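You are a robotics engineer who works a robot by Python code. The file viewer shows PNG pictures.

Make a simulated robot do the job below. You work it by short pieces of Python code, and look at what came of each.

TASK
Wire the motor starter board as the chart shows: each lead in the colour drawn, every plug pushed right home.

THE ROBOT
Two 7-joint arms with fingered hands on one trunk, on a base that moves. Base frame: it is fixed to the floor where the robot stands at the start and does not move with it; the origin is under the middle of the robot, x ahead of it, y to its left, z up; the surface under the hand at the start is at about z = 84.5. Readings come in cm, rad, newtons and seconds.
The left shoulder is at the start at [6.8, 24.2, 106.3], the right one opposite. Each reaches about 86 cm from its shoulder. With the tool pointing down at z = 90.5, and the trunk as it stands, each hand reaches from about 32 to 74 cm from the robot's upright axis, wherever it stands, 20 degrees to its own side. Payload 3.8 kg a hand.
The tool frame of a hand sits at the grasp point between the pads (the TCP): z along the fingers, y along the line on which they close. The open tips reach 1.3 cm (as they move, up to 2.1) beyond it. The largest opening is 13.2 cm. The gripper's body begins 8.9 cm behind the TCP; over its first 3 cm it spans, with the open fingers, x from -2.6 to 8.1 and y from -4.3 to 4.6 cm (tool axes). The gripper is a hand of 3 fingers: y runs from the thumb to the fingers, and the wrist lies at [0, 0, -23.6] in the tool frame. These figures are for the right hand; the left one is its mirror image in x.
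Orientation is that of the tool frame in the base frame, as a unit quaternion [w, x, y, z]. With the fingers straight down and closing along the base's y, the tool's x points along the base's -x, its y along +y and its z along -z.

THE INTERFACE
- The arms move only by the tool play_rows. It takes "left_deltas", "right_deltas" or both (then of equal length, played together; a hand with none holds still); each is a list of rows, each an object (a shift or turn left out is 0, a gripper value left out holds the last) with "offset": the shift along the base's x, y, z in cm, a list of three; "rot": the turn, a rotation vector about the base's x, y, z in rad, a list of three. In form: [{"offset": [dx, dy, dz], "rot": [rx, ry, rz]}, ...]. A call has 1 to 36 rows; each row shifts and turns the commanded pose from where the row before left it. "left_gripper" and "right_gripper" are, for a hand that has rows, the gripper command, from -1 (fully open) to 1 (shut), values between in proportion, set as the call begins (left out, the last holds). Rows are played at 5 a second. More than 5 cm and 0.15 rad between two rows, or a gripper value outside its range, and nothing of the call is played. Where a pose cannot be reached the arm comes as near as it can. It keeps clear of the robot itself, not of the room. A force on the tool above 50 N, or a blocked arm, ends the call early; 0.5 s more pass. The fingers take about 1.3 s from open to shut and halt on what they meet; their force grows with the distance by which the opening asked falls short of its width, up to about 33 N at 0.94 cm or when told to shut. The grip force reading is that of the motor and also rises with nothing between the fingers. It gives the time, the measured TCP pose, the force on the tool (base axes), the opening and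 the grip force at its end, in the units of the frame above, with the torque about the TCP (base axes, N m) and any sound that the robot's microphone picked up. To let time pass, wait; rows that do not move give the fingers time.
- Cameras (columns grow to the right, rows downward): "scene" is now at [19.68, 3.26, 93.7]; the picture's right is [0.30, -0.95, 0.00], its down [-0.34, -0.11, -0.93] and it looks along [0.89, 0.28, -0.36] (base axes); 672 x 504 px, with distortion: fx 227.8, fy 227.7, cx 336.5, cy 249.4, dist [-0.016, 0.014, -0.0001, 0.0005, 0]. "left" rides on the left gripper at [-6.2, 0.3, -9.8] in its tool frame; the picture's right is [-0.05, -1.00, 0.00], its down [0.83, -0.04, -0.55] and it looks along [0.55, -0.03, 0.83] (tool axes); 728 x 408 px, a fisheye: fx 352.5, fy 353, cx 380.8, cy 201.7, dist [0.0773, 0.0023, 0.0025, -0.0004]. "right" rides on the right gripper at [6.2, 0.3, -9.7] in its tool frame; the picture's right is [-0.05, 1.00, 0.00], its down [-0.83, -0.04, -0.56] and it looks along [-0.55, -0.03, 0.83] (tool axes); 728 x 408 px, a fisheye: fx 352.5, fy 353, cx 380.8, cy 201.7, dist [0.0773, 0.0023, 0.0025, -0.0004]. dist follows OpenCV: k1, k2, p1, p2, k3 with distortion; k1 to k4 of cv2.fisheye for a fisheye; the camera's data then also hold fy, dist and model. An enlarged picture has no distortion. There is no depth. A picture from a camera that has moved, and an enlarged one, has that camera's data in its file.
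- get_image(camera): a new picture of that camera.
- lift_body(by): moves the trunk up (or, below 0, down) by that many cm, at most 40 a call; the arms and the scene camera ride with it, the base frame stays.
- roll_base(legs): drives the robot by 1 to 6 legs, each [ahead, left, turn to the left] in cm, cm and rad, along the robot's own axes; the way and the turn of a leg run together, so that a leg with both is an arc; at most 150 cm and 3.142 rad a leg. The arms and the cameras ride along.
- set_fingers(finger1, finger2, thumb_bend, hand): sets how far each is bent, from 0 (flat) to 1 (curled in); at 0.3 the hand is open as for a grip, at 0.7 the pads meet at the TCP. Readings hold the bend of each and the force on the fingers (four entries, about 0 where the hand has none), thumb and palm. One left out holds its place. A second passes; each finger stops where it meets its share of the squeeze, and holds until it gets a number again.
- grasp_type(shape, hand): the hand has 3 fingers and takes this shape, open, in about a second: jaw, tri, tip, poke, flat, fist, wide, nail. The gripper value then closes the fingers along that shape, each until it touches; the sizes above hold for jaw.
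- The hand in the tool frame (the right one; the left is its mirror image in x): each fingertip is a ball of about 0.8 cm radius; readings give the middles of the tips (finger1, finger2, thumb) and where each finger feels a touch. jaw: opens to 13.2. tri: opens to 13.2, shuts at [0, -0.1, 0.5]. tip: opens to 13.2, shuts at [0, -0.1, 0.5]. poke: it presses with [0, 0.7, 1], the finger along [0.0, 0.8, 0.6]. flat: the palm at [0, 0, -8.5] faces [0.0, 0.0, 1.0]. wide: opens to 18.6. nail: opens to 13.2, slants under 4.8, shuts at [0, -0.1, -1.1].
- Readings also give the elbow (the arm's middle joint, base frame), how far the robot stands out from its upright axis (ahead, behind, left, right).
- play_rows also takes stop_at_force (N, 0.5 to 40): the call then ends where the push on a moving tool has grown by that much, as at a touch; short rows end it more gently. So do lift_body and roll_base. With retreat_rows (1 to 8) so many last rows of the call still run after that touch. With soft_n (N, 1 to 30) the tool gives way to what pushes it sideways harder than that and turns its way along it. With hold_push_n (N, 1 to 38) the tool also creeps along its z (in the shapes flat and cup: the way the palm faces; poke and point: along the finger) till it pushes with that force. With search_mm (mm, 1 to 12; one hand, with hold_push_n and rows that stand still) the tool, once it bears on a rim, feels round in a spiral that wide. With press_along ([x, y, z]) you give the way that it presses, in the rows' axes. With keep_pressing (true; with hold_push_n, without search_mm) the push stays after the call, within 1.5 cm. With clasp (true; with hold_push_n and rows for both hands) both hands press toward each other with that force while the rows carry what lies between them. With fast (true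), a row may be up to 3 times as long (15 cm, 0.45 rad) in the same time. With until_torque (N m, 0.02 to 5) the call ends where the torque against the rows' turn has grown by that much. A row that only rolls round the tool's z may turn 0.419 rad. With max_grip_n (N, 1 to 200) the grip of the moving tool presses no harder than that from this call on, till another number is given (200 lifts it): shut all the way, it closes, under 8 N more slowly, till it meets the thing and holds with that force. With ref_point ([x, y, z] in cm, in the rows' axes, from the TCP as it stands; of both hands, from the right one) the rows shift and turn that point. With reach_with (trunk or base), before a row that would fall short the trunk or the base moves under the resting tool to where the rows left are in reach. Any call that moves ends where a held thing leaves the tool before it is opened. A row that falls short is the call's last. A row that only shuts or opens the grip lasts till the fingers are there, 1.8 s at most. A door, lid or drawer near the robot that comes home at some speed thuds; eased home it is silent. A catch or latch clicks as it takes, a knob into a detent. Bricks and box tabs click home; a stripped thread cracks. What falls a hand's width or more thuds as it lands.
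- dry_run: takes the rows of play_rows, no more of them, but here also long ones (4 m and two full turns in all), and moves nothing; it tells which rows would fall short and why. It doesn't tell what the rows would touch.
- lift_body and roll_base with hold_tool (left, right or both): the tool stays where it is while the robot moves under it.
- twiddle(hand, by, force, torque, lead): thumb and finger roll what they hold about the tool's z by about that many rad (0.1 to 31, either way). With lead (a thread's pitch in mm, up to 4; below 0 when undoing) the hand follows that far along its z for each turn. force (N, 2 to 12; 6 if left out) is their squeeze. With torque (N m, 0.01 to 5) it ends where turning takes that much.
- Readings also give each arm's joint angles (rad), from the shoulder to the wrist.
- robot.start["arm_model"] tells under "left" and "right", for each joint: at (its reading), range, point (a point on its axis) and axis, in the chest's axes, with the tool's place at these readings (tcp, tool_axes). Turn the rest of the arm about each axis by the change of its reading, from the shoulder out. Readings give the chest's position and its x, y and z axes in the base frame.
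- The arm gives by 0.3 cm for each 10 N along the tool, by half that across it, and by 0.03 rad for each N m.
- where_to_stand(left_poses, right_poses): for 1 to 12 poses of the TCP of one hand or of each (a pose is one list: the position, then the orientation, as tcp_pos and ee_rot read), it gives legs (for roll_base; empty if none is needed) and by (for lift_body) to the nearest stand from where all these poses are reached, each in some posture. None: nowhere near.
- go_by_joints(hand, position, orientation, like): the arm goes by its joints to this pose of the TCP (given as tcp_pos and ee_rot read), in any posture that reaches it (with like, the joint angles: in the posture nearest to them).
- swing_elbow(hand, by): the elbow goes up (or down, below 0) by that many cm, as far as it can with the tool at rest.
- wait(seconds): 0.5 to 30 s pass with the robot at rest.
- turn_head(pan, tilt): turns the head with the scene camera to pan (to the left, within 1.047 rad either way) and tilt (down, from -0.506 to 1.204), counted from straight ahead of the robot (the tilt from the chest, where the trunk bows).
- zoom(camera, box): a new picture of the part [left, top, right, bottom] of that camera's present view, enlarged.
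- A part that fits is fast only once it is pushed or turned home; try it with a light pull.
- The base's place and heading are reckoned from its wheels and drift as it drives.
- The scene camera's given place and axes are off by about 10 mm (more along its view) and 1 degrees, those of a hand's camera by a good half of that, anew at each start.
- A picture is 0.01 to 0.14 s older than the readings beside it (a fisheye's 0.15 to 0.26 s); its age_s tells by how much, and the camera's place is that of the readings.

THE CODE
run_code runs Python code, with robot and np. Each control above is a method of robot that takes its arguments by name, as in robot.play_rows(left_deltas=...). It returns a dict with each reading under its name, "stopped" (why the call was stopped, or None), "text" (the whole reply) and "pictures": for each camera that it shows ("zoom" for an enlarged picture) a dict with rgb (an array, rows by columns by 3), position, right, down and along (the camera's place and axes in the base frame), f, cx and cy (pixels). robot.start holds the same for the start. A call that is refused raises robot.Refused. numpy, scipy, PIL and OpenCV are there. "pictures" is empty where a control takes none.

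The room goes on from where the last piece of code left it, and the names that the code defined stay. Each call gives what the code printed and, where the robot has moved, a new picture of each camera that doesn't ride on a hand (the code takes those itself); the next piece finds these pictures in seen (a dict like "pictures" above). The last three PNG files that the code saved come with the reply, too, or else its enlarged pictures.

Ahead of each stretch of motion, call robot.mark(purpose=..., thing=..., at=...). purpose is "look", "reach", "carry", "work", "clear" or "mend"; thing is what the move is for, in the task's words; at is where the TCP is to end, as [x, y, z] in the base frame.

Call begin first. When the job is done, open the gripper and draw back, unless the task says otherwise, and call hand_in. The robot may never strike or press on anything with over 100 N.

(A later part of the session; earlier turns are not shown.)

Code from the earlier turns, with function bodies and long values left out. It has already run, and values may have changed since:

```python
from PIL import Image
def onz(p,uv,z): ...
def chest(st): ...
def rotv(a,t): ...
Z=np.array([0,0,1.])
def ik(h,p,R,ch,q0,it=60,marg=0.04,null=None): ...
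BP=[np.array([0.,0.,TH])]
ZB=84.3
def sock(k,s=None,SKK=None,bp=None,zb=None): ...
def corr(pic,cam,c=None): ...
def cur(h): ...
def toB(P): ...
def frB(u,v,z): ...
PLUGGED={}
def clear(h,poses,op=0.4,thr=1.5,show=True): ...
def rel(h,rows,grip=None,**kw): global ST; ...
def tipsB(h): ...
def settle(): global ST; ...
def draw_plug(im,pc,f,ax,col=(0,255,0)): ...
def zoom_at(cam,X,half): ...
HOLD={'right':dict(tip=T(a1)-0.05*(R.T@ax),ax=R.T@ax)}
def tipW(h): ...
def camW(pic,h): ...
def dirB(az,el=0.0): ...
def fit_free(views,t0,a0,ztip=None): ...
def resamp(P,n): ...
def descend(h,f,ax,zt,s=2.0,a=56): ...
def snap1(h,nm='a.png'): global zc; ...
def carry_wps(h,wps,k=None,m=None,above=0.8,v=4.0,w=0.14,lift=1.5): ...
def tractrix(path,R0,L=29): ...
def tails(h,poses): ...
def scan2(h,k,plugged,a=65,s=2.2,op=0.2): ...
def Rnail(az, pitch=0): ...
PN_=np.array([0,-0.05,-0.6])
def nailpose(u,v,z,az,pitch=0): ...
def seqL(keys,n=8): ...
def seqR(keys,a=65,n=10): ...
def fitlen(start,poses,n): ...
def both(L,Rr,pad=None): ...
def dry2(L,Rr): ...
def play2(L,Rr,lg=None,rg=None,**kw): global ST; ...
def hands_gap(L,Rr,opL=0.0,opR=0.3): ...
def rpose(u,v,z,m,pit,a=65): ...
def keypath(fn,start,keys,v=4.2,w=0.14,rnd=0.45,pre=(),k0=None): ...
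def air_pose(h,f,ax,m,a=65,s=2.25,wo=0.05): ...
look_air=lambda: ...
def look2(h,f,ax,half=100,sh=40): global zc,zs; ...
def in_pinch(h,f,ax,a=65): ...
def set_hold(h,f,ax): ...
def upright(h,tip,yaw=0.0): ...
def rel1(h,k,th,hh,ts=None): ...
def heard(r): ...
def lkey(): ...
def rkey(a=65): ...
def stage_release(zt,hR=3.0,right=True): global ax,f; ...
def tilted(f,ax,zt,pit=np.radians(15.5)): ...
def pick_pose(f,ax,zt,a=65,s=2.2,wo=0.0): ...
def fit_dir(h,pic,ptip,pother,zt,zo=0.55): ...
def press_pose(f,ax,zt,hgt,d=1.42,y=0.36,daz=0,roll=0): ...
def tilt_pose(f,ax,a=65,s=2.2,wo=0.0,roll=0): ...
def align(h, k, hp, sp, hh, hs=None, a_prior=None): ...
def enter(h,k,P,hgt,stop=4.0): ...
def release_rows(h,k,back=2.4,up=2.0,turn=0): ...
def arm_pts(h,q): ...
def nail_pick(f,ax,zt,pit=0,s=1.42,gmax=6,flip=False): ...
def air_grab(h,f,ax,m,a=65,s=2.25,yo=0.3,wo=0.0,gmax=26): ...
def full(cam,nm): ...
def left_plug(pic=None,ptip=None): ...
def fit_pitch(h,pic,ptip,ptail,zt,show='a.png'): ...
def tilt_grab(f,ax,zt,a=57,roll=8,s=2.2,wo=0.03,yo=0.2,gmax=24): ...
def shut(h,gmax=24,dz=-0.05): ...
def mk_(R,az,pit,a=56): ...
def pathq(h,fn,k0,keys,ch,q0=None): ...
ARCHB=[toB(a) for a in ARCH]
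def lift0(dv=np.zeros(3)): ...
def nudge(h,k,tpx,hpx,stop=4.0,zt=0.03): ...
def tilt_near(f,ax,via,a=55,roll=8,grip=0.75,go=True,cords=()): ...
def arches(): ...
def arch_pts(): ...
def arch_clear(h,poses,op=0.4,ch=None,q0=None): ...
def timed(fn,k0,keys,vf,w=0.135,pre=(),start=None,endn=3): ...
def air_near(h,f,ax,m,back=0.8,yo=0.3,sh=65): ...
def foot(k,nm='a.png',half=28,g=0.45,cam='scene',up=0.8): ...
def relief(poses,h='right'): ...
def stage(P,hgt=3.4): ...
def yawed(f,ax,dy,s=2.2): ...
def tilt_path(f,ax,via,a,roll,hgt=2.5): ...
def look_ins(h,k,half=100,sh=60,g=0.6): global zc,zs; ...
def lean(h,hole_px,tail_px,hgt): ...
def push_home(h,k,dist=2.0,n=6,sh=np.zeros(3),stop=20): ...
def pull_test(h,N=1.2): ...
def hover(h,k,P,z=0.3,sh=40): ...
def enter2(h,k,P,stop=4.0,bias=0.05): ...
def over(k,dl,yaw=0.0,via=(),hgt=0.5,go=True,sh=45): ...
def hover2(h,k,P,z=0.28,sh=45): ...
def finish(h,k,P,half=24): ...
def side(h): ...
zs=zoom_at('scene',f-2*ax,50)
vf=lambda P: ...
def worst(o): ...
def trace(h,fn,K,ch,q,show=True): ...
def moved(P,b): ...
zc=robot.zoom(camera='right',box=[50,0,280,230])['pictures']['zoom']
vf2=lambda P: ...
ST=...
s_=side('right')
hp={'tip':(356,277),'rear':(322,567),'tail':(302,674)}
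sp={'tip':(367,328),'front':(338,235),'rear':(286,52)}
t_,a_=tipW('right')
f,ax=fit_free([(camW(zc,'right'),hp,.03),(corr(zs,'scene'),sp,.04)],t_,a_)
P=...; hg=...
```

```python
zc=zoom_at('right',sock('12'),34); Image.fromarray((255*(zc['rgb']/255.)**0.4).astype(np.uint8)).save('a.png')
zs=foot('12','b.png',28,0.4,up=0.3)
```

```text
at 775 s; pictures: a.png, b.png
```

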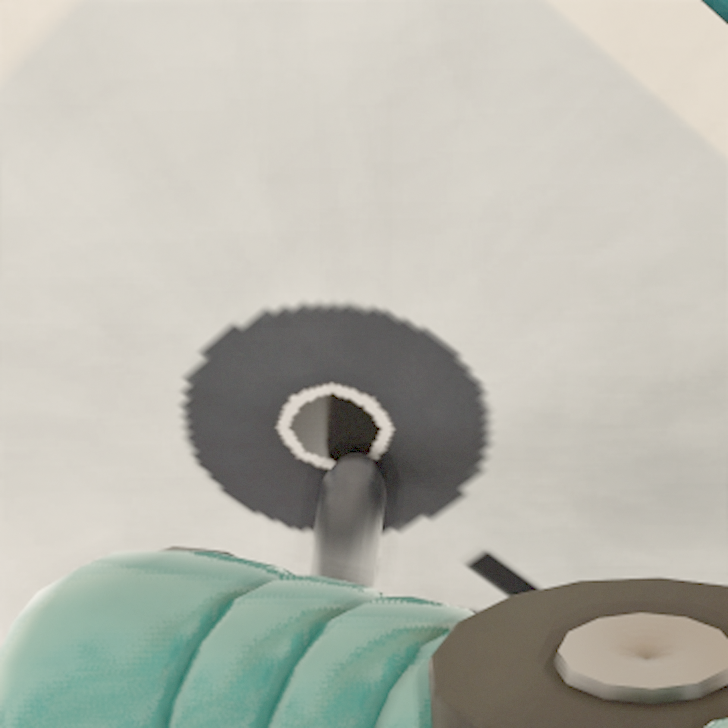

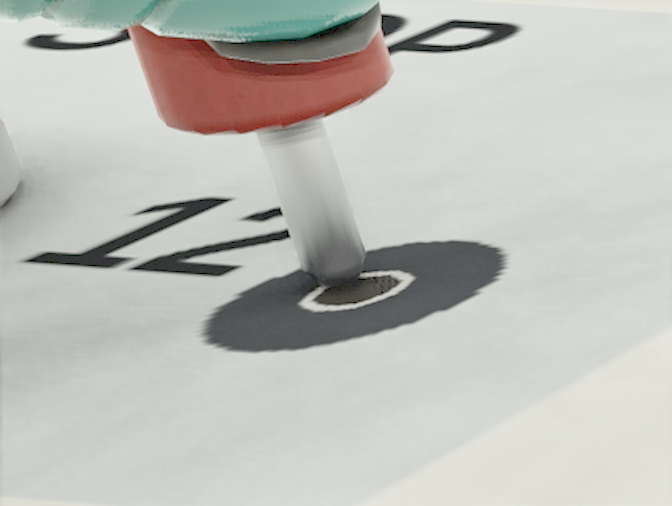

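```python
robot.mark(purpose='mend',thing='plug into socket 12',at=(cur('right')[0]-0.7*Z).tolist())
d_=onz(corr(zs,'scene'),[(358,291)],ZB)[0]-onz(corr(zs,'scene'),[(338,281)],ZB+0.02)[0]; print('scene says',rotv(Z,-BP[-1][2])@d_)
dep=nudge('right','12',(354,464),(335,425)); settle(); print(ST['right_fingertips'],ST['right_finger forces']); look_ins('right','12',100,58)
```

```text
scene says [-0.08 -0.23 -0.02]
shift [-0.11 -0.24  0.  ]
stopped: stopped in row 8 (right hand): the force on the tool changed by as much as was asked; the commanded pose now lies on the row's line, as far along as the tool got t 777.2 posB [35.94  5.85 87.46] F [1.0, 1.1, -0.5] w 0.0 ff 26.1 fF [0.0, 14.2, 0.0, 0.1, 23.7, 0.1]
depth 0.68
tip,front,rear,tail px [[369.0, 261.0], [357.0, 359.0], [328.0, 592.0], [313.0, 711.0]] socket px [367. 323.]
tip,front,rear,tail px [[371.0, 351.0], [332.0, 240.0], [248.0, -3.0], [209.0, -116.0]] socket px [342. 284.]
[[1.18, -0.12, 0.18], [-1.24, 1.18, 0.59], [0.0, -0.62, 0.27]] [0.0, 9.8, 0.0, 0.1, 14.0, 0.0]
tip,front,rear,tail px [[367.0, 276.0], [356.0, 363.0], [330.0, 571.0], [317.0, 677.0]] socket px [362. 328.]
tip,front,rear,tail px [[362.0, 328.0], [332.0, 242.0], [267.0, 55.0], [238.0, -32.0]] socket px [344. 278.]
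at 778 s; pictures: scene, a.png, b.png
```

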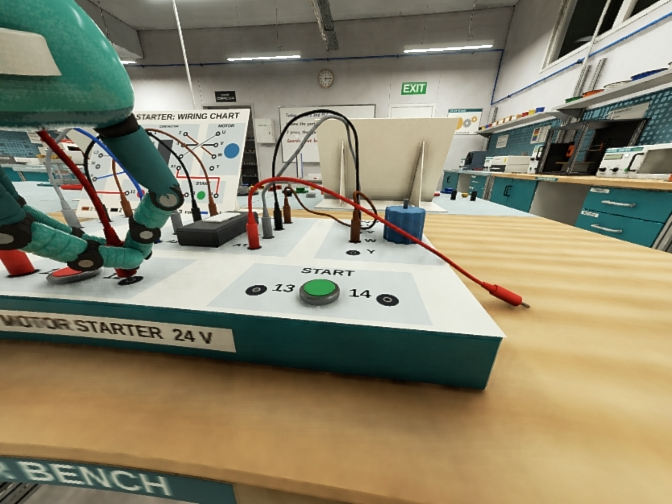

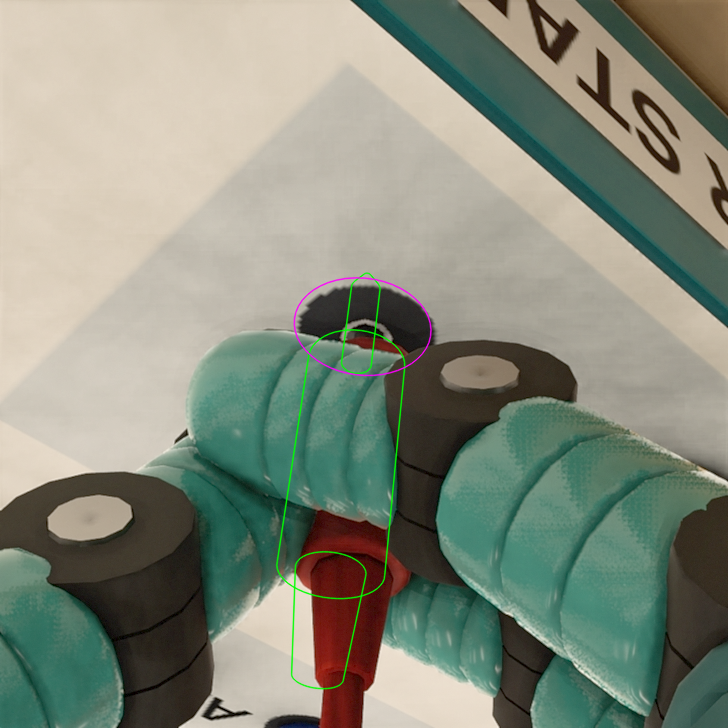

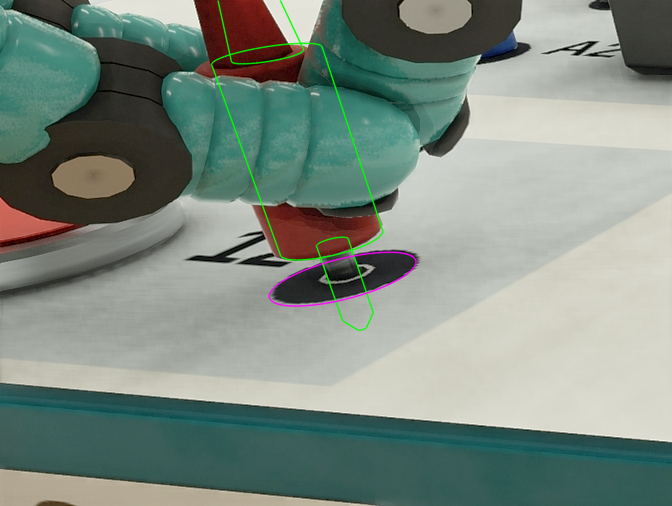

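```python
robot.mark(purpose='work',thing='plug into socket 12',at=(cur('right')[0]-0.8*Z).tolist())
d=lean('right',(366,335),(345,680),4.68); sh=-0.5*d
if np.linalg.norm(sh)>0.2: sh*=0.2/np.linalg.norm(sh)
ok=push_home('right','12',1.9,sh=sh); foot('12','b.png',30); clear('right',[cur('right')],-0.3,thr=2)
if ok: pull_test('right',2.0)
foot('12','a.png',30)
```

```text
tail offset (u,v) [-0.34 -0.01]
stopped: None t 779.2 posB [36.42  5.8  86.21] F [4.0, -2.9, 17.1] w 0.02 ff 32.2 fF [0.0, 17.6, 0.0, 0.1, 31.6, 0.0]
['heard: snap'] down 1.28 [[1.13, -0.33, 0.05], [-1.17, 0.58, 0.42], [0.0, -0.32, 0.11]] [1.27 1.71 1.65]
clear {'board': (-0.04, 'f1', 0), 'stop': (1.8, 'f2', 0)}
stopped: None t 780.1 posB [36.43  5.8  86.37] F [3.9, 1.6, -0.4] w 0.02 ff 31.4 fF [0.0, 15.8, 0.0, 0.0, 26.3, 0.1]
mean [3.65, 0.6, 0.04] rose 0.16 []
at 780 s; pictures: scene, b.png, a.png
```

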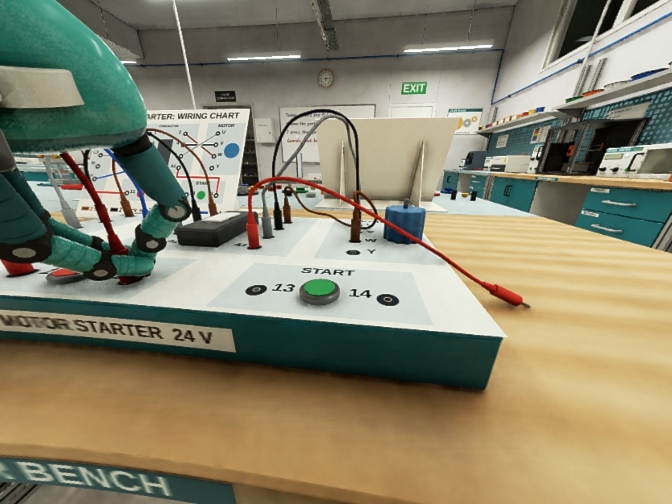

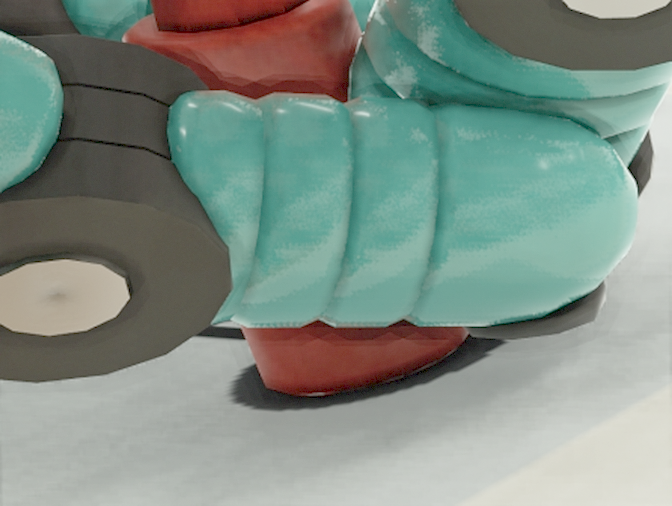

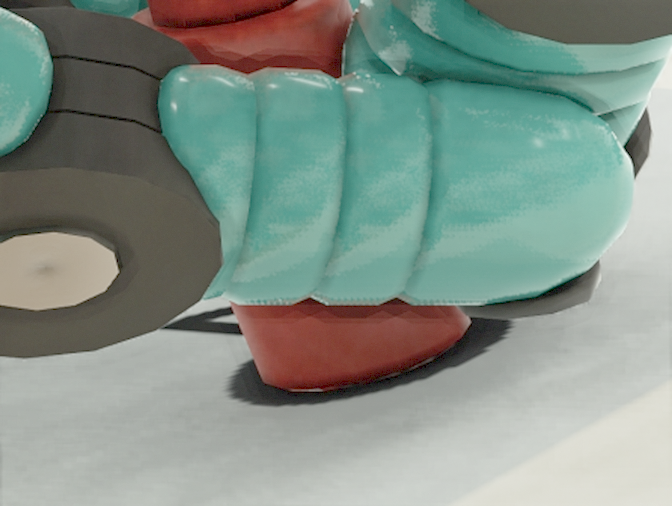

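```python
PLUGGED['12']='red'; h='right'; kR=rkey(); m=kR[3]; print(kR,lkey())
pre=release_rows('right','12')
R1=keypath(rpose,pre[-1],[(30.8,3.5,92.5,m,89),(32.5,-6,94,190,85),(36,-18,94.5,188,82),(38.5,-34,95,181,78),(35.5,-47,95.5,173,78)],v=4.0)
Rr=relief([cur(h)]+pre)+R1
k0=lkey(); keysL=[(37.5,-5,114,-78,40),(36.6,-12.5,105,-87,14),(36.4,-15.8,95,-90,-10),(36.3,-16.8,89.5,-90,-23),(36.3,-16.9,86.8,-90,-26)]
L=keypath(nailpose,cur('left'),keysL,k0=k0,v=3.0,w=0.12); nd=15
Lq=[cur('left')]*nd+L; Rq=Rr+[Rr[-1]]*(len(Lq)-len(Rr)); print(len(Rr),len(L),len(Lq))
ARCHA=np.array([(45,0,88.5),(45,-1.5,91.8),(44.7,-7,92.6),(44.3,-14,89.8),(43.9,-20,85.6),(43.7,-24.8,82.4)]); ARCHB.append(ARCHA)
hands_gap(Lq,Rq); clear('right',Rq,0.3); clear('left',Lq,0.0); arch_clear('right',Rq); arch_clear('left',Lq); dry2(Lq,Rq)
for P in L[::2]: c=P[0]+P[1]@PN_; print(np.round(toB(c)[0],1), round(np.linalg.norm(c+2.56*P[1][:,0]-(sock('12')+4*Z)),1))
for a in (58,50):
    trace('right',lambda u,v,z,m_,p: rpose(u,v,z,m_,p,a),[(35.5,-47,95.5,173,78),(38.5,-30,99,205,60),(37,-19,95,245,32),(36.3,-16.2,85.8,266,18),(36.3,-16.2,85.8,260,18)],chest(ST),np.array([2.26,1.82,-1.54,2.34,1.74,-1.4,-1.17]))
```

```text
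[ 36.98   6.26  86.2  194.72  88.25] [ 39.26   2.96 117.98 -63.78  55.79]
plug in tool [-0.11  0.82  0.11]
21 15 30
hands gap (6.3, 'thumb', 'wrist', 4)
clear {'board': (0.05, 'f1', 1), 'stop': (1.19, 'f2', 1), 'plug12': (-0.18, 'f1', 0)}
clear {'board': (0.09, 'f1', 29)}
right arch hand (5.7, 'thumb', 0, 'arch7') arm (15.6, 1, 'arch6')
left arch hand (3.3, 'f2', 29, 'arch7') arm (12.7, 29, 'arch1')
every row is in reach
[ 39.    1.6 117.3] 27.1
[ 37.9  -3.4 114.7] 25.8
[ 37.2  -7.5 111. ] 24.3
[ 36.8 -11.1 106.5] 22.9
[ 36.5 -13.6 101.5] 21.7
[ 36.4 -15.5  95.9] 20.9
[ 36.3 -16.7  90.3] 20.9
[ 36.3 -16.9  86.8] 21.1
  (38.5, -30, 99, 205, 60) (0.0, 0.48) [ 2.4   1.13 -1.44  2.04  2.01 -1.52 -1.35] elb [ 23. -57. 123.] d 37.6
  (37, -19, 95, 245, 32) (0.0, 0.16) [ 2.42  0.46 -1.51  1.61  2.06 -1.85 -1.84] elb [ 33. -38. 121.] d 47.3
  (36.3, -16.2, 85.8, 266, 18) (0.0, 0.12) [ 2.35  0.13 -1.66  1.5   1.87 -1.89 -2.04] elb [ 34. -29. 115.] d 49.4
  (36.3, -16.2, 85.8, 260, 18) (0.0, 0.11) [ 2.33  0.13 -1.66  1.45  1.92 -1.9  -1.99] elb [ 34. -29. 115.] d 50.4
  (38.5, -30, 99, 205, 60) (0.0, 0.04) [ 1.8   0.93 -0.64  2.14  1.7  -1.96 -1.17] elb [ 28. -57. 108.] d 35.0
  (37, -19, 95, 245, 32) (0.0, 0.04) [ 2.19  0.51 -1.2   1.72  1.88 -1.97 -1.72] elb [ 34. -42. 114.] d 45.0
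  (36.3, -16.2, 85.8, 266, 18) (0.0, 0.04) [ 2.17  0.23 -1.45  1.61  1.71 -1.97 -1.98] elb [ 35. -33. 111.] d 47.2
  (36.3, -16.2, 85.8, 260, 18) (0.0, 0.04) [ 2.17  0.23 -1.45  1.57  1.75 -1.97 -1.92] elb [ 35. -33. 111.] d 48.0
at 780 s; pictures: scene
```

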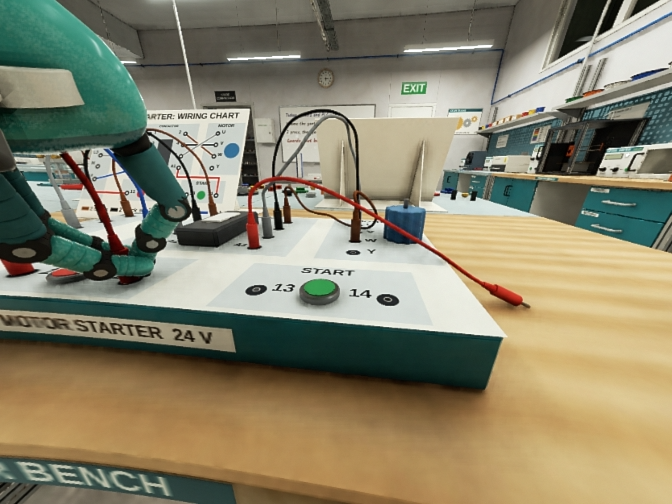

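```python
for i in (2,3): Rq[i]=(Rq[i][0]+0.2*Z,Rq[i][1])
Rq[1]=(Rq[1][0]+0.05*Z,Rq[1][1])
robot.mark(purpose='clear',thing='plug in socket 12',at=Rq[-1][0].tolist())
r=play2(Lq,Rq,rg=0.73); settle(); print(heard(r))
robot.mark(purpose='carry',thing='free plug of the lead from 12',at=nailpose(36.3,-16.9,86.0,-90,-27)[0].tolist())
Image.fromarray(robot.get_image(camera='left')['pictures']['left']['rgb']).save('c.png')
foot('12','b.png',26); print(ST['left_ft_force'],lkey())
```

```text
stopped: None t 786.5
  left err [-0.28  0.14 -0.16] w 0.64 fF [2.5, 2.1, 0.1, 0.0, 4.6, 0.0] q [ 2.29  0.55 -1.64  1.84 -1.2   1.66 -1.2 ]
  right err [-0.45 -0.04  0.65] w 1.78 fF [0.1, 0.0, 0.1, 0.0, 0.1, 0.0] q [ 2.18  1.73 -1.38  2.33  1.78 -1.44 -1.12]
[]
[-0.8, -0.6, 0.6] [ 36.05 -16.7   86.69 -90.09 -25.74]
at 787 s; pictures: scene, c.png, b.png
```

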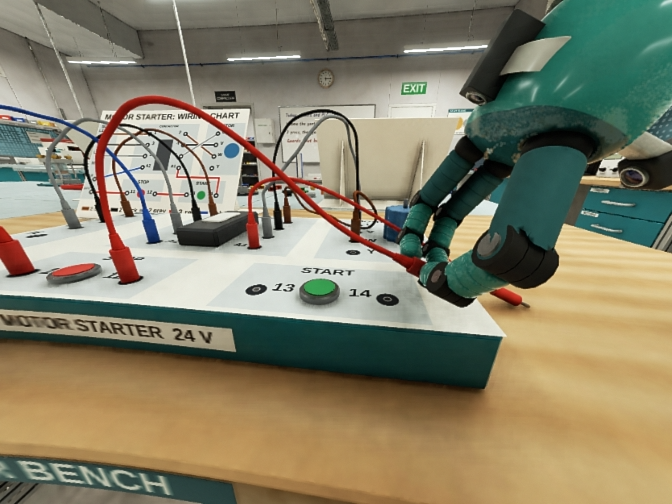

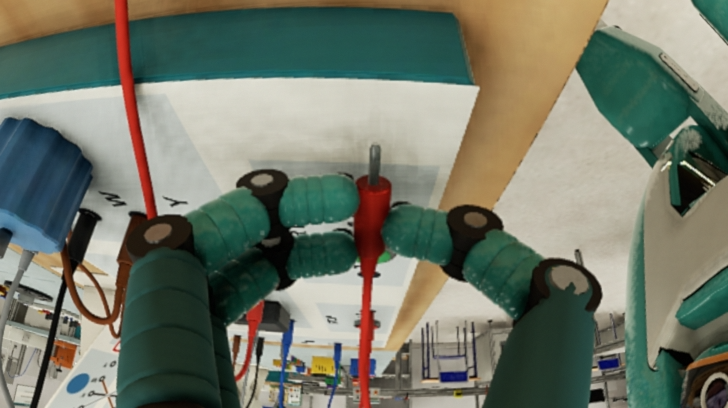

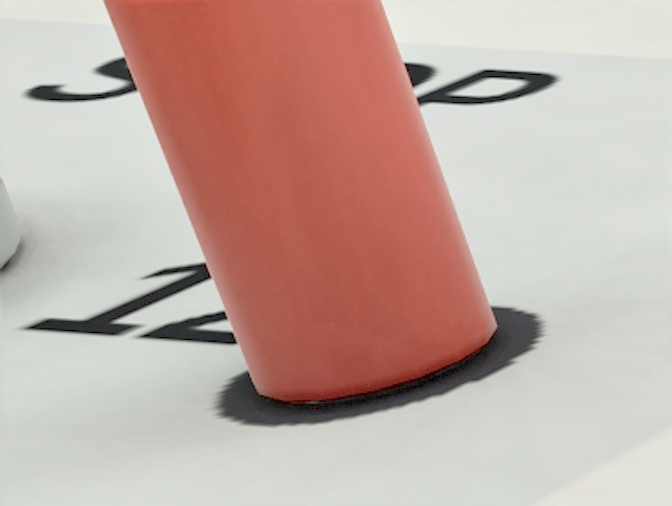

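```python
f,ax=stage(nailpose(36.3,-16.8,86.05,-90,-28))
look2('left',f,ax,110,55)
```

```text
stopped: None t 787.9 err [ 0.12 -0.04  0.15] 0.007 F [-0.5, -0.4, 0.5] w 0.66 q [ 2.28  0.52 -1.66  1.8  -1.2   1.68 -1.22] elbow [ 44.09  -2.65 116.51]
stopped: None t 789.0 posB [ 36.43 -16.6   85.68] F [-0.4, 1.2, 0.0] w 1.78 ff 0.0 fF [0.1, 0.1, 0.0, 0.0, 0.0, 0.0]
stopped: None t 790.0 posB [ 36.31 -18.39  88.48] F [-0.1, -0.1, -0.4] w 1.77 ff 0.0 fF [0.1, 0.0, 0.1, 0.1, 0.1, 0.0]
hand px tip,rear,tail [377.48 225.03 369.23 506.4  367.29 572.81]
at 791 s; pictures: scene, a.png, b.png
```

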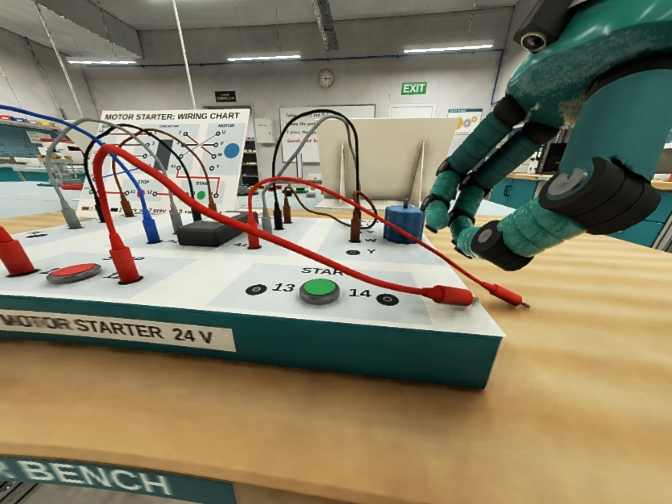

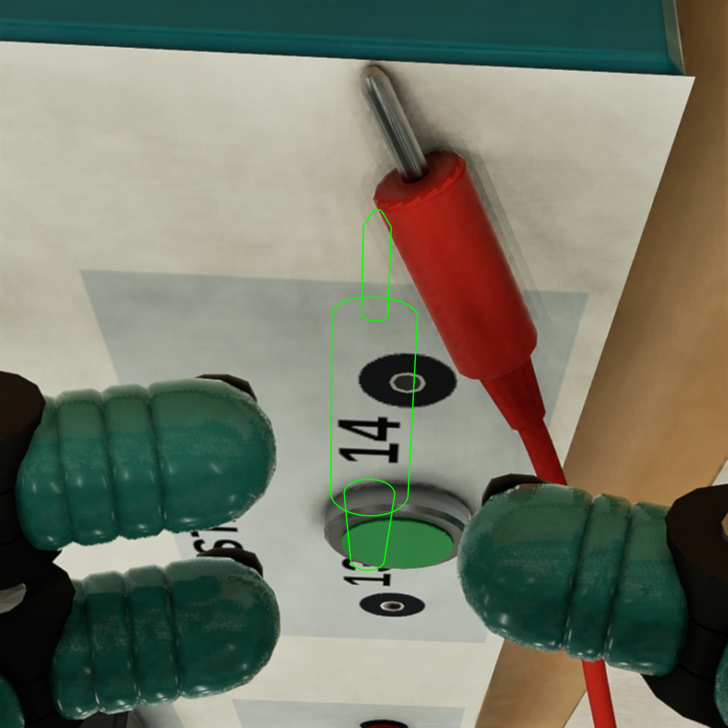

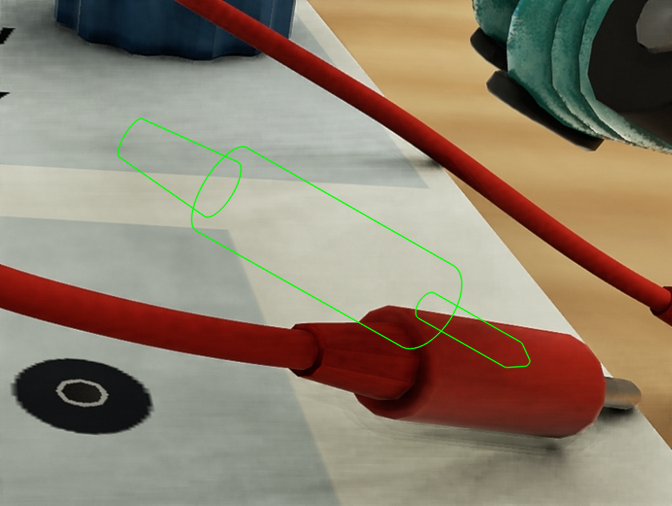

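```python
ST=dict(robot.wait(seconds=1.0))
f=frB(35.7,-19.6,ZB+0.55); ax=dirB(np.radians(-66),np.radians(-12)); look2('left',f,ax,110,55)
Image.fromarray(robot.get_image(camera='left')['pictures']['left']['rgb']).save('c.png')
```

```text
at 792 s; pictures: scene, a.png, b.png, c.png
```

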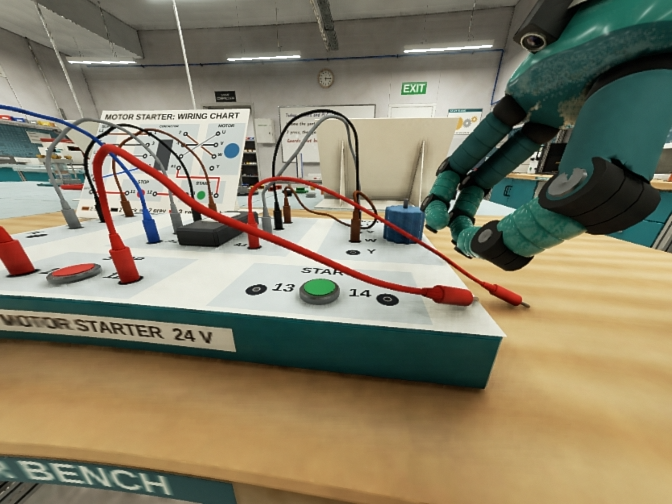

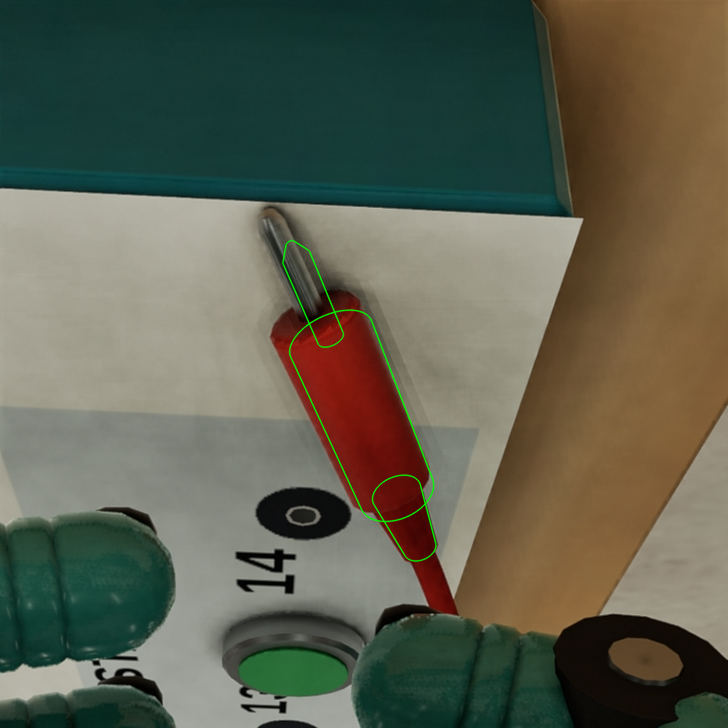

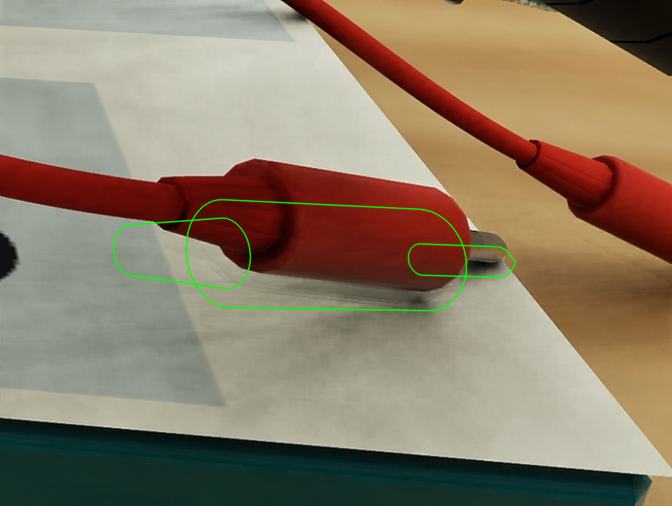

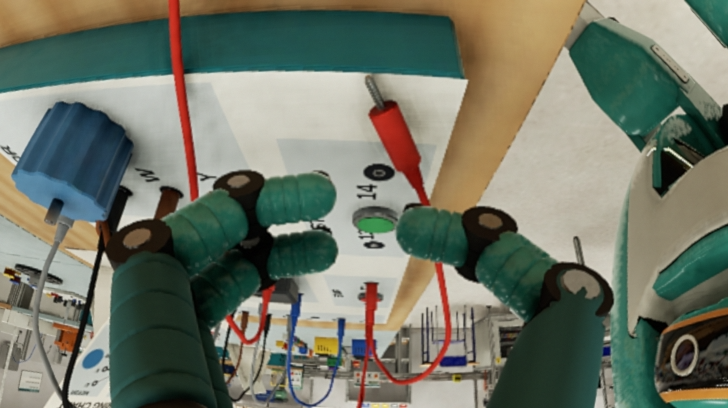

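```python
f,ax=fit_free([(camW(zc,'left'),{'tip':(268,208),'front':(315,315),'tail':(421,553)},.03),(corr(zs,'scene'),{'tip':(507,251),'rear':(254,216),'tail':(173,203)},.04)],f+1.38*ax,ax)
Image.fromarray(draw_plug(zc['rgb'].copy(),camW(zc,'left'),f,ax)).save('a.png');Image.fromarray(draw_plug(zs['rgb'].copy(),corr(zs,'scene'),f,ax)).save('b.png')
c=toB(f-2.28*ax)[0]; print(c, c[2]-ZB)
q0=np.array(ST['right_joint angles']); az=np.degrees(np.arctan2(ax[1],ax[0])-BP[-1][2])%360; pit=np.degrees(np.arcsin(-ax[2]))
for dy in (-4,-10,-16):
  for roll in (7,0,-7):
    for a in (58,):
        P=tilt_pose(*yawed(f,ax,dy),a,2.28,0.08,roll); o=clear('right',[P],0.3,show=False)
        oo,q=pathq('right',rpose,rkey(),[(38.5,-30,99,205,60),(37,-19,95,250,32)],chest(ST),q0); q,e=ik('right',*P,chest(ST),q,100); T=np.array([[1.22,1.68,0.5],[-1.2,1.68,0.5],[0,-1.75,0.4]])
        print(dy,roll,a,'wrist',np.round(toB(P[0]-23.6*P[1][:,2])[0],1),round(e,2),np.round(q,2),o['board'],np.round((P[0]+T@P[1].T)[:,2]-ZB,2))
```

```text
tip [ 36.55 -21.02  84.56] az -63.1 pitch 18.8 res [ 0.  -1.2  3.5 -1.8  2.1 -2.9  1.4  1.7  4.3  2.4  2.2  1.6  2. ]
[ 34.98 -17.93  85.74] 1.2457914277094915
-4 7 58 wrist [ 28.   -4.8 104.6] 0.0 [ 2.37  0.22 -1.63  1.92  1.61 -1.82 -2.06] (0.38, 'f2', 0) [2.55 1.1  1.19]
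-4 0 58 wrist [ 29.5  -4.2 104.6] 0.0 [ 2.34  0.22 -1.61  1.86  1.64 -1.86 -2.2 ] (0.29, 'thumb', 0) [2.63 1.3  0.98]
-4 -7 58 wrist [ 30.9  -3.5 104.5] 0.0 [ 2.31  0.2  -1.6   1.8   1.67 -1.9  -2.33] (0.1, 'thumb', 0) [2.69 1.5  0.77]
-10 7 58 wrist [ 29.4  -4.1 104.6] 0.0 [ 2.36  0.21 -1.64  1.86  1.66 -1.83 -2.02] (0.38, 'f2', 0) [2.55 1.1  1.19]
-10 0 58 wrist [ 31.   -3.7 104.6] 0.0 [ 2.33  0.21 -1.62  1.8   1.69 -1.87 -2.15] (0.29, 'thumb', 0) [2.63 1.3  0.98]
-10 -7 58 wrist [ 32.5  -3.2 104.5] 0.0 [ 2.3   0.2  -1.6   1.74  1.72 -1.91 -2.28] (0.1, 'thumb', 0) [2.69 1.5  0.77]
-16 7 58 wrist [ 30.9  -3.6 104.6] 0.0 [ 2.36  0.2  -1.64  1.8   1.71 -1.84 -1.97] (0.38, 'f2', 0) [2.55 1.1  1.19]
-16 0 58 wrist [ 32.5  -3.3 104.6] 0.0 [ 2.33  0.2  -1.62  1.75  1.74 -1.88 -2.1 ] (0.29, 'thumb', 0) [2.63 1.3  0.98]
-16 -7 58 wrist [ 34.   -3.  104.5] 0.03 [ 2.3   0.19 -1.6   1.69  1.76 -1.92 -2.23] (0.1, 'thumb', 0) [2.69 1.5  0.77]
at 792 s; pictures: a.png, b.png
```

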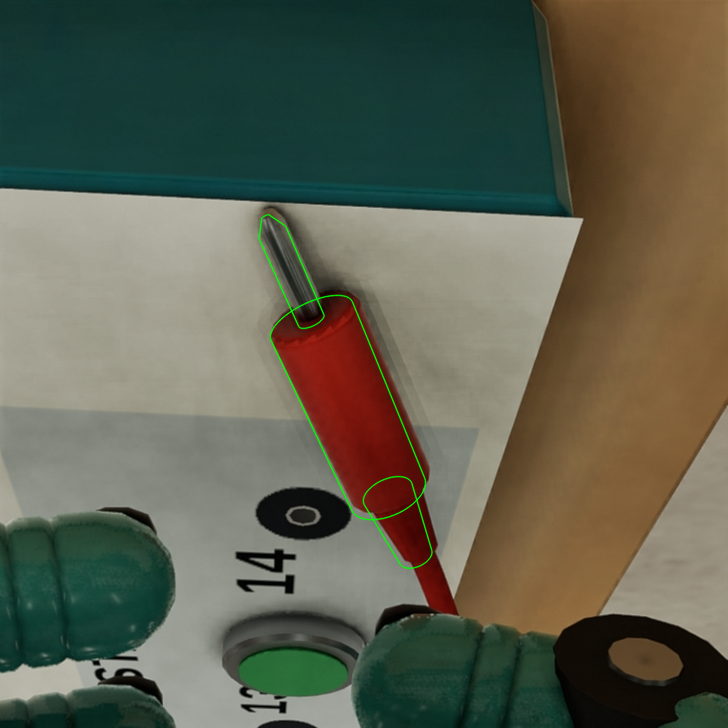

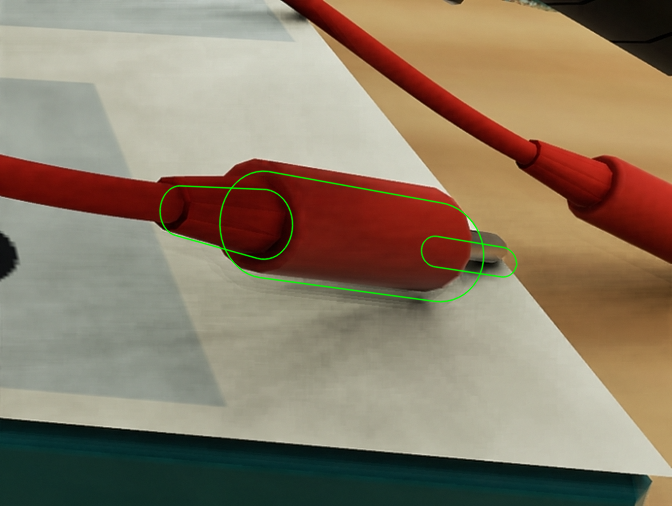

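```python
f=f+0.06*Z
Rr,Pk=tilt_path(*yawed(f,ax,-5),[(38.5,-33,99,207,60),(36.3,-21,96,258,34)],58,6)
k0=lkey(); keysL=[(38.5,-18,100,-84,-12),(43,-2,110,-58,6),(40,26,112,-18,15)]
L=keypath(nailpose,cur('left'),keysL,k0=k0,v=4.3,w=0.14); nd=6
Rq=[cur('right')]*nd+Rr; Lq=L+[L[-1]]*(len(Rq)-len(L)); print(len(L),len(Rr),len(Rq))
hands_gap(Lq,Rq,0.7,0.4); clear('right',Rq+[Pk],0.4); arch_clear('right',Rq+[Pk]); arch_clear('left',Lq); ok=dry2(Lq+[Lq[-1]],Rq+[Pk])
```

```text
15 19 25
hands gap (9.7, 'wrist', 'wrist', 0)
clear {'board': (0.54, 'f2', 25)}
right arch hand (5.5, 'thumb', 24, 'arch7') arm (14.7, 25, 'arch7')
left arch hand (5.3, 'f2', 0, 'arch7') arm (15.1, 6, 'arch6')
every row is in reach
at 792 s; pictures: scene
```

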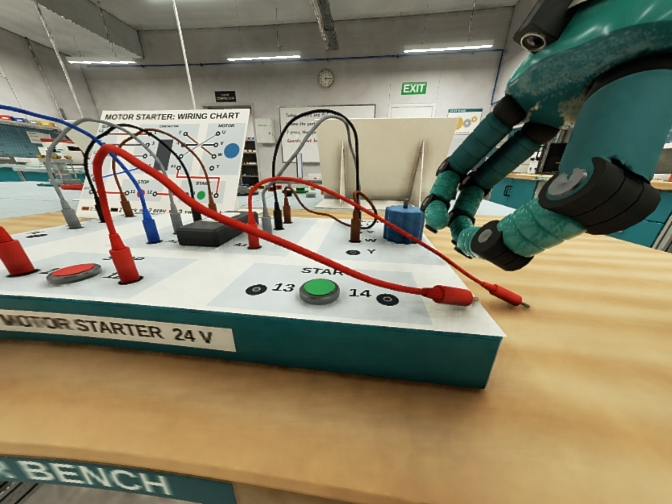

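```python
robot.mark(purpose='reach',thing='free plug of the lead from 12',at=Pk[0].tolist())
play2(Lq,Rq,lg=0.7,rg=0.73); settle(); look2('right',f,ax,100,55)
```

```text
stopped: None t 796.9
  left err [0.03 0.03 0.14] w 1.77 fF [0.0, 0.0, 0.1, 0.0, 0.1, 0.0] q [ 2.31  2.3  -1.09  2.03 -1.08  1.95 -1.26]
  right err [ 0.18  0.02 -0.25] w 1.78 fF [0.1, 0.0, 0.1, 0.0, 0.1, 0.0] q [ 2.55  0.23 -1.72  1.91  1.76 -1.68 -2.12]
at 797 s; pictures: scene, a.png, b.png
```

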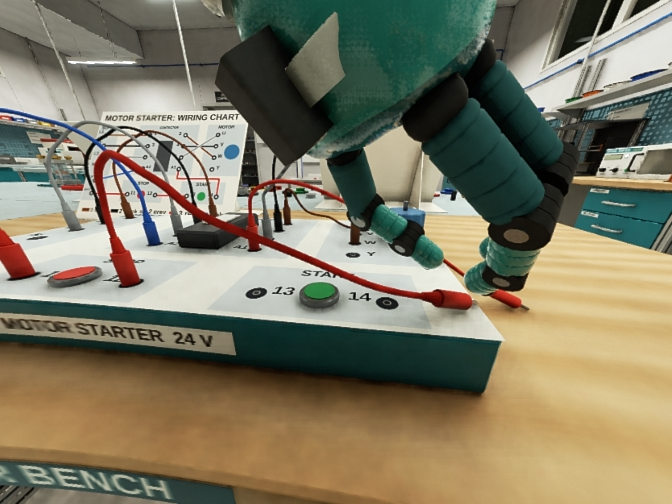

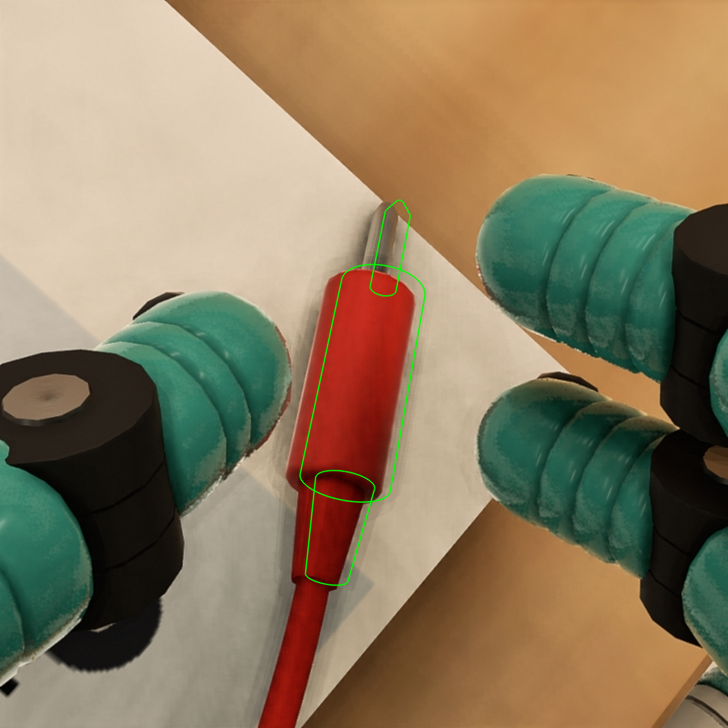

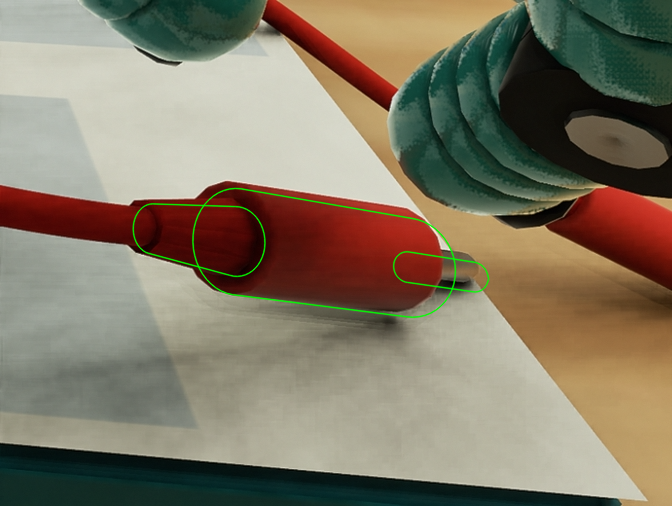

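```python
f,ax=fit_free([(camW(zc,'right'),{'tip':(389,201),'rear':(335,483),'tail':(314,582)},.03),(corr(zs,'scene'),{'tip':(479,271),'rear':(225,238),'tail':(144,226)},.06)],f+1.38*ax,ax,ztip=ZB+0.14)
tilt_grab(*yawed(f,ax,-4),ZB,a=58,roll=7,s=2.28,yo=0.15,wo=0.04)
settle(); look2('right',f,ax,100,55)
```

```text
tip [ 36.64 -20.94  84.66] az -63.0 pitch 18.0 res [ 0.   0.8 -0.1 -0.2  0.5  0.7 -1.2 -1.3 -0.1 -0.3 -0.  -0.7  0.2  0.2]
shift [-0.1   0.3  -2.34]
stopped: None t 798.9 err [ 0.09  0.01 -0.09] 0.006 F [1.2, 0.1, 0.7] w 1.78 q [ 2.52  0.18 -1.76  1.9   1.7  -1.66 -2.09] elbow [ 31.36 -30.73 120.66]
[2.49 0.99 1.09] [0.0, 0.0, 0.1, 0.0, 0.9, 0.0]
front in pinch (p,n,w) [2.24 0.18 0.18] axis [ 1.   -0.01 -0.  ]
hand px tip,rear,tail [381.48 203.91 297.26 515.92 268.08 624.03]
at 799 s; pictures: scene, a.png, b.png
```

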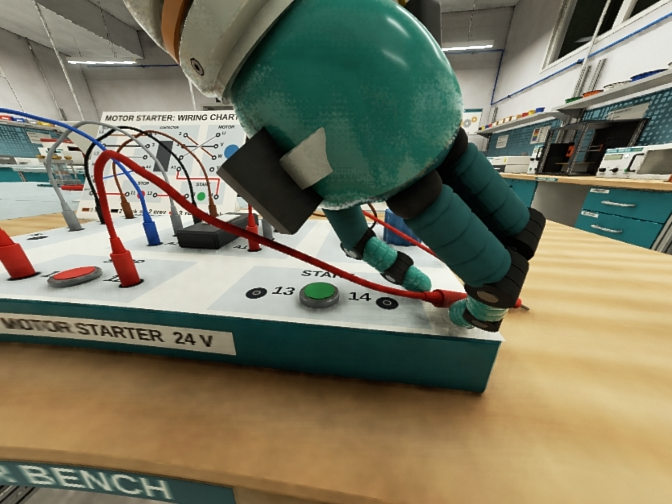

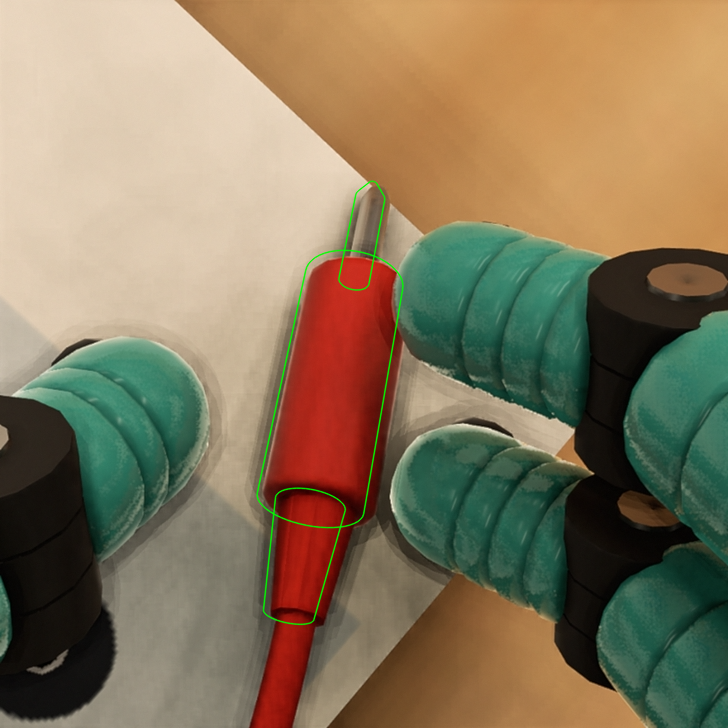

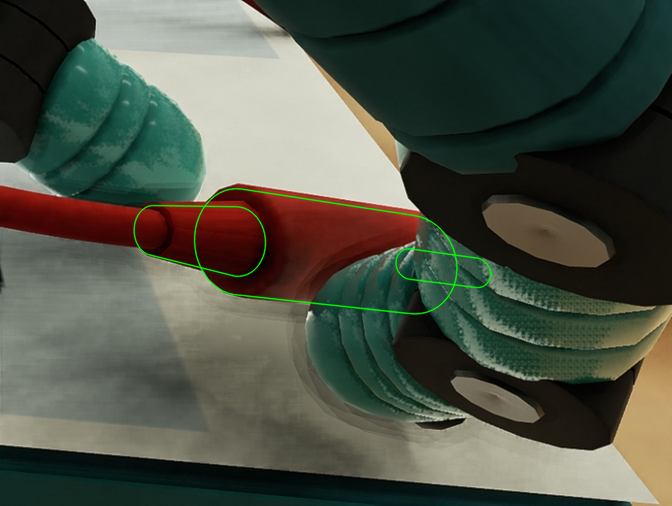

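```python
h='right'
rel(h,[0.14*Z],grip=1.0,max_grip_n=24); settle(); settle(); T=np.array(ST[h+'_fingertips']); print(T.tolist(),'span',round(np.linalg.norm(T[1]-T[2]),2),ST[h+'_finger forces'],tipsB(h)[:,2]-ZB)
look2('right',f,ax,100,55)
```

```text
stopped: None t 800.0 posB [ 35.43 -17.82  86.5 ] F [0.5, -0.6, -0.5] w 0.6 ff 0.1 fF [0.1, 1.0, 0.1, 0.0, 1.0, 0.0]
[[1.13, -0.14, 0.06], [-1.22, 1.22, 0.66], [-0.08, -0.7, 0.21]] span 2.28 [0.1, 16.2, 0.0, 0.0, 20.5, 0.1] [2.62 1.01 1.65]
at 801 s; pictures: scene, a.png, b.png
```

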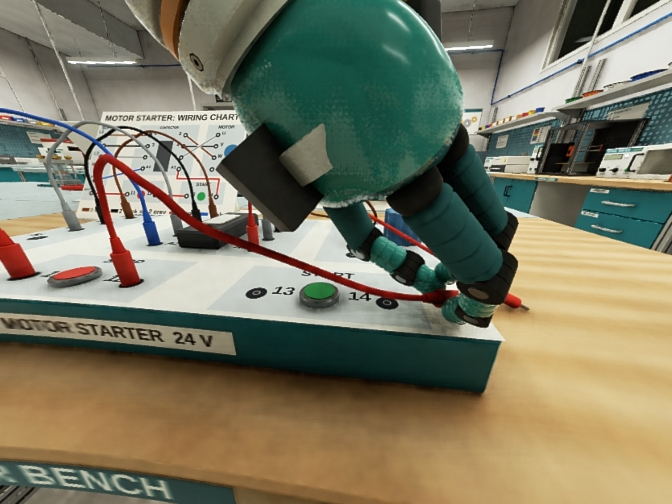

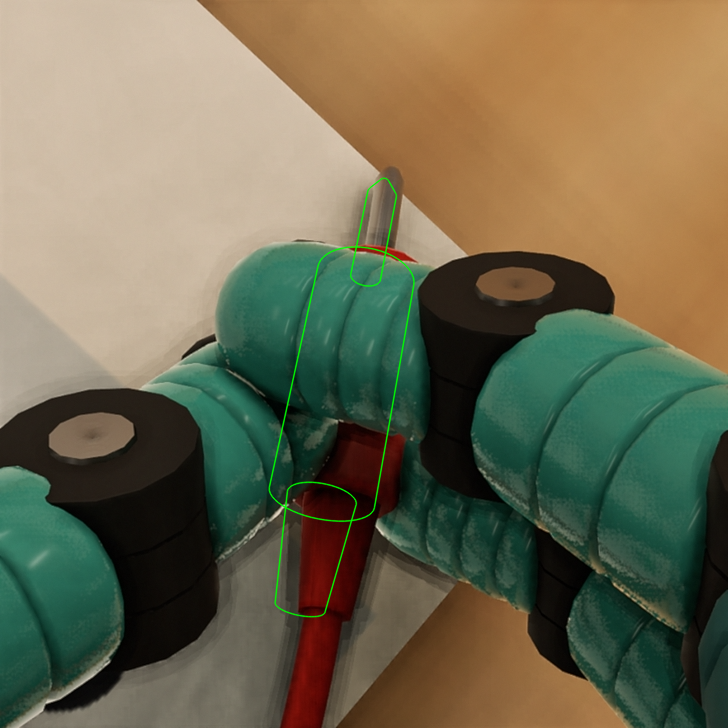

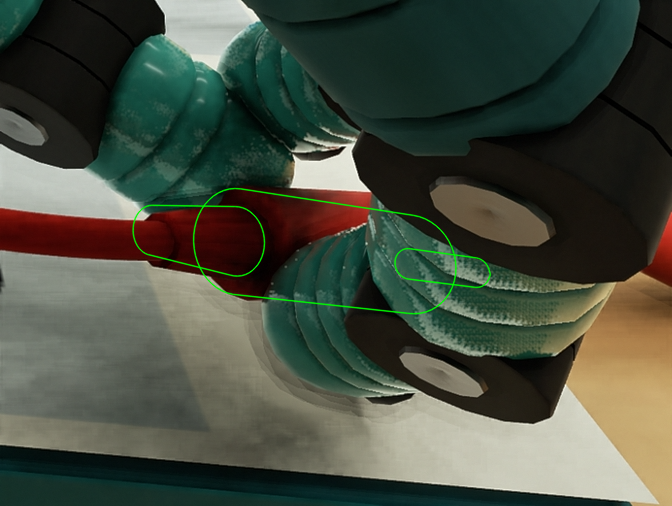

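```python
f,ax=fit_free([(camW(zc,'right'),{'tip':(393,167),'rear':(343,497),'tail':(323,613)},.03),(corr(zs,'scene'),{'rear':(245,247),'tail':(161,240)},.05)],f+1.38*ax,ax)
set_hold('right',f,ax); side('right')
poses=carry_wps('right',[(35.2,-16.3,90.5,288,28),(35,-11.5,93.5,265,58),(35.5,-6.5,92.5,238,82)],'13',228,above=0.6,v=2.6,w=0.12,lift=1.0)
arch_clear('right',poses,-0.3)
for P in poses[::2]: t=P[0]+P[1]@HOLD['right']['tip']; a=P[1]@HOLD['right']['ax']; print(np.round(toB(t)[0],1),round(np.linalg.norm(t-5.36*a-(sock('12')+4*Z)),1))
clear('right',[(poses[-1][0]-2.3*Z,poses[-1][1])],-0.3,thr=3)
```

```text
tip [ 36.66 -21.02  84.94] az -60.7 pitch 14.8 res [ 0.   0.1  0.  -1.1  1.1 -0.4 -0.1  1.2 -0.6  1.3  0.4]
front in pinch (p,n,w) [2.24 0.04 0.48] axis [ 0.98 -0.12  0.16]
tips dist,s [(1.76, 1.66), (1.1, 2.21), (1.18, 2.29)] tool ax [0.54 0.17 0.82]
offset toward pocket 0.05
17 rows
clear {}
every row is in reach
right arch hand (5.0, 'thumb', 16, 'arch7') arm (15.6, 0, 'arch7')
[ 36.6 -20.9  86.1] 23.0
[ 36.  -19.7  88.2] 21.9
[ 35.5 -17.9  89.2] 20.6
[ 34.9 -15.7  89.7] 19.4
[ 34.6 -13.4  90. ] 18.1
[ 34.6 -10.9  89.8] 16.6
[34.8 -8.4 89.2] 15.0
[35.3 -6.  87.5] 12.8
[36.  -4.5 85.1] 11.2
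clear {'board': (0.04, 'f1', 0), 'start': (1.57, 'f1', 0)}
at 801 s; pictures: scene
```

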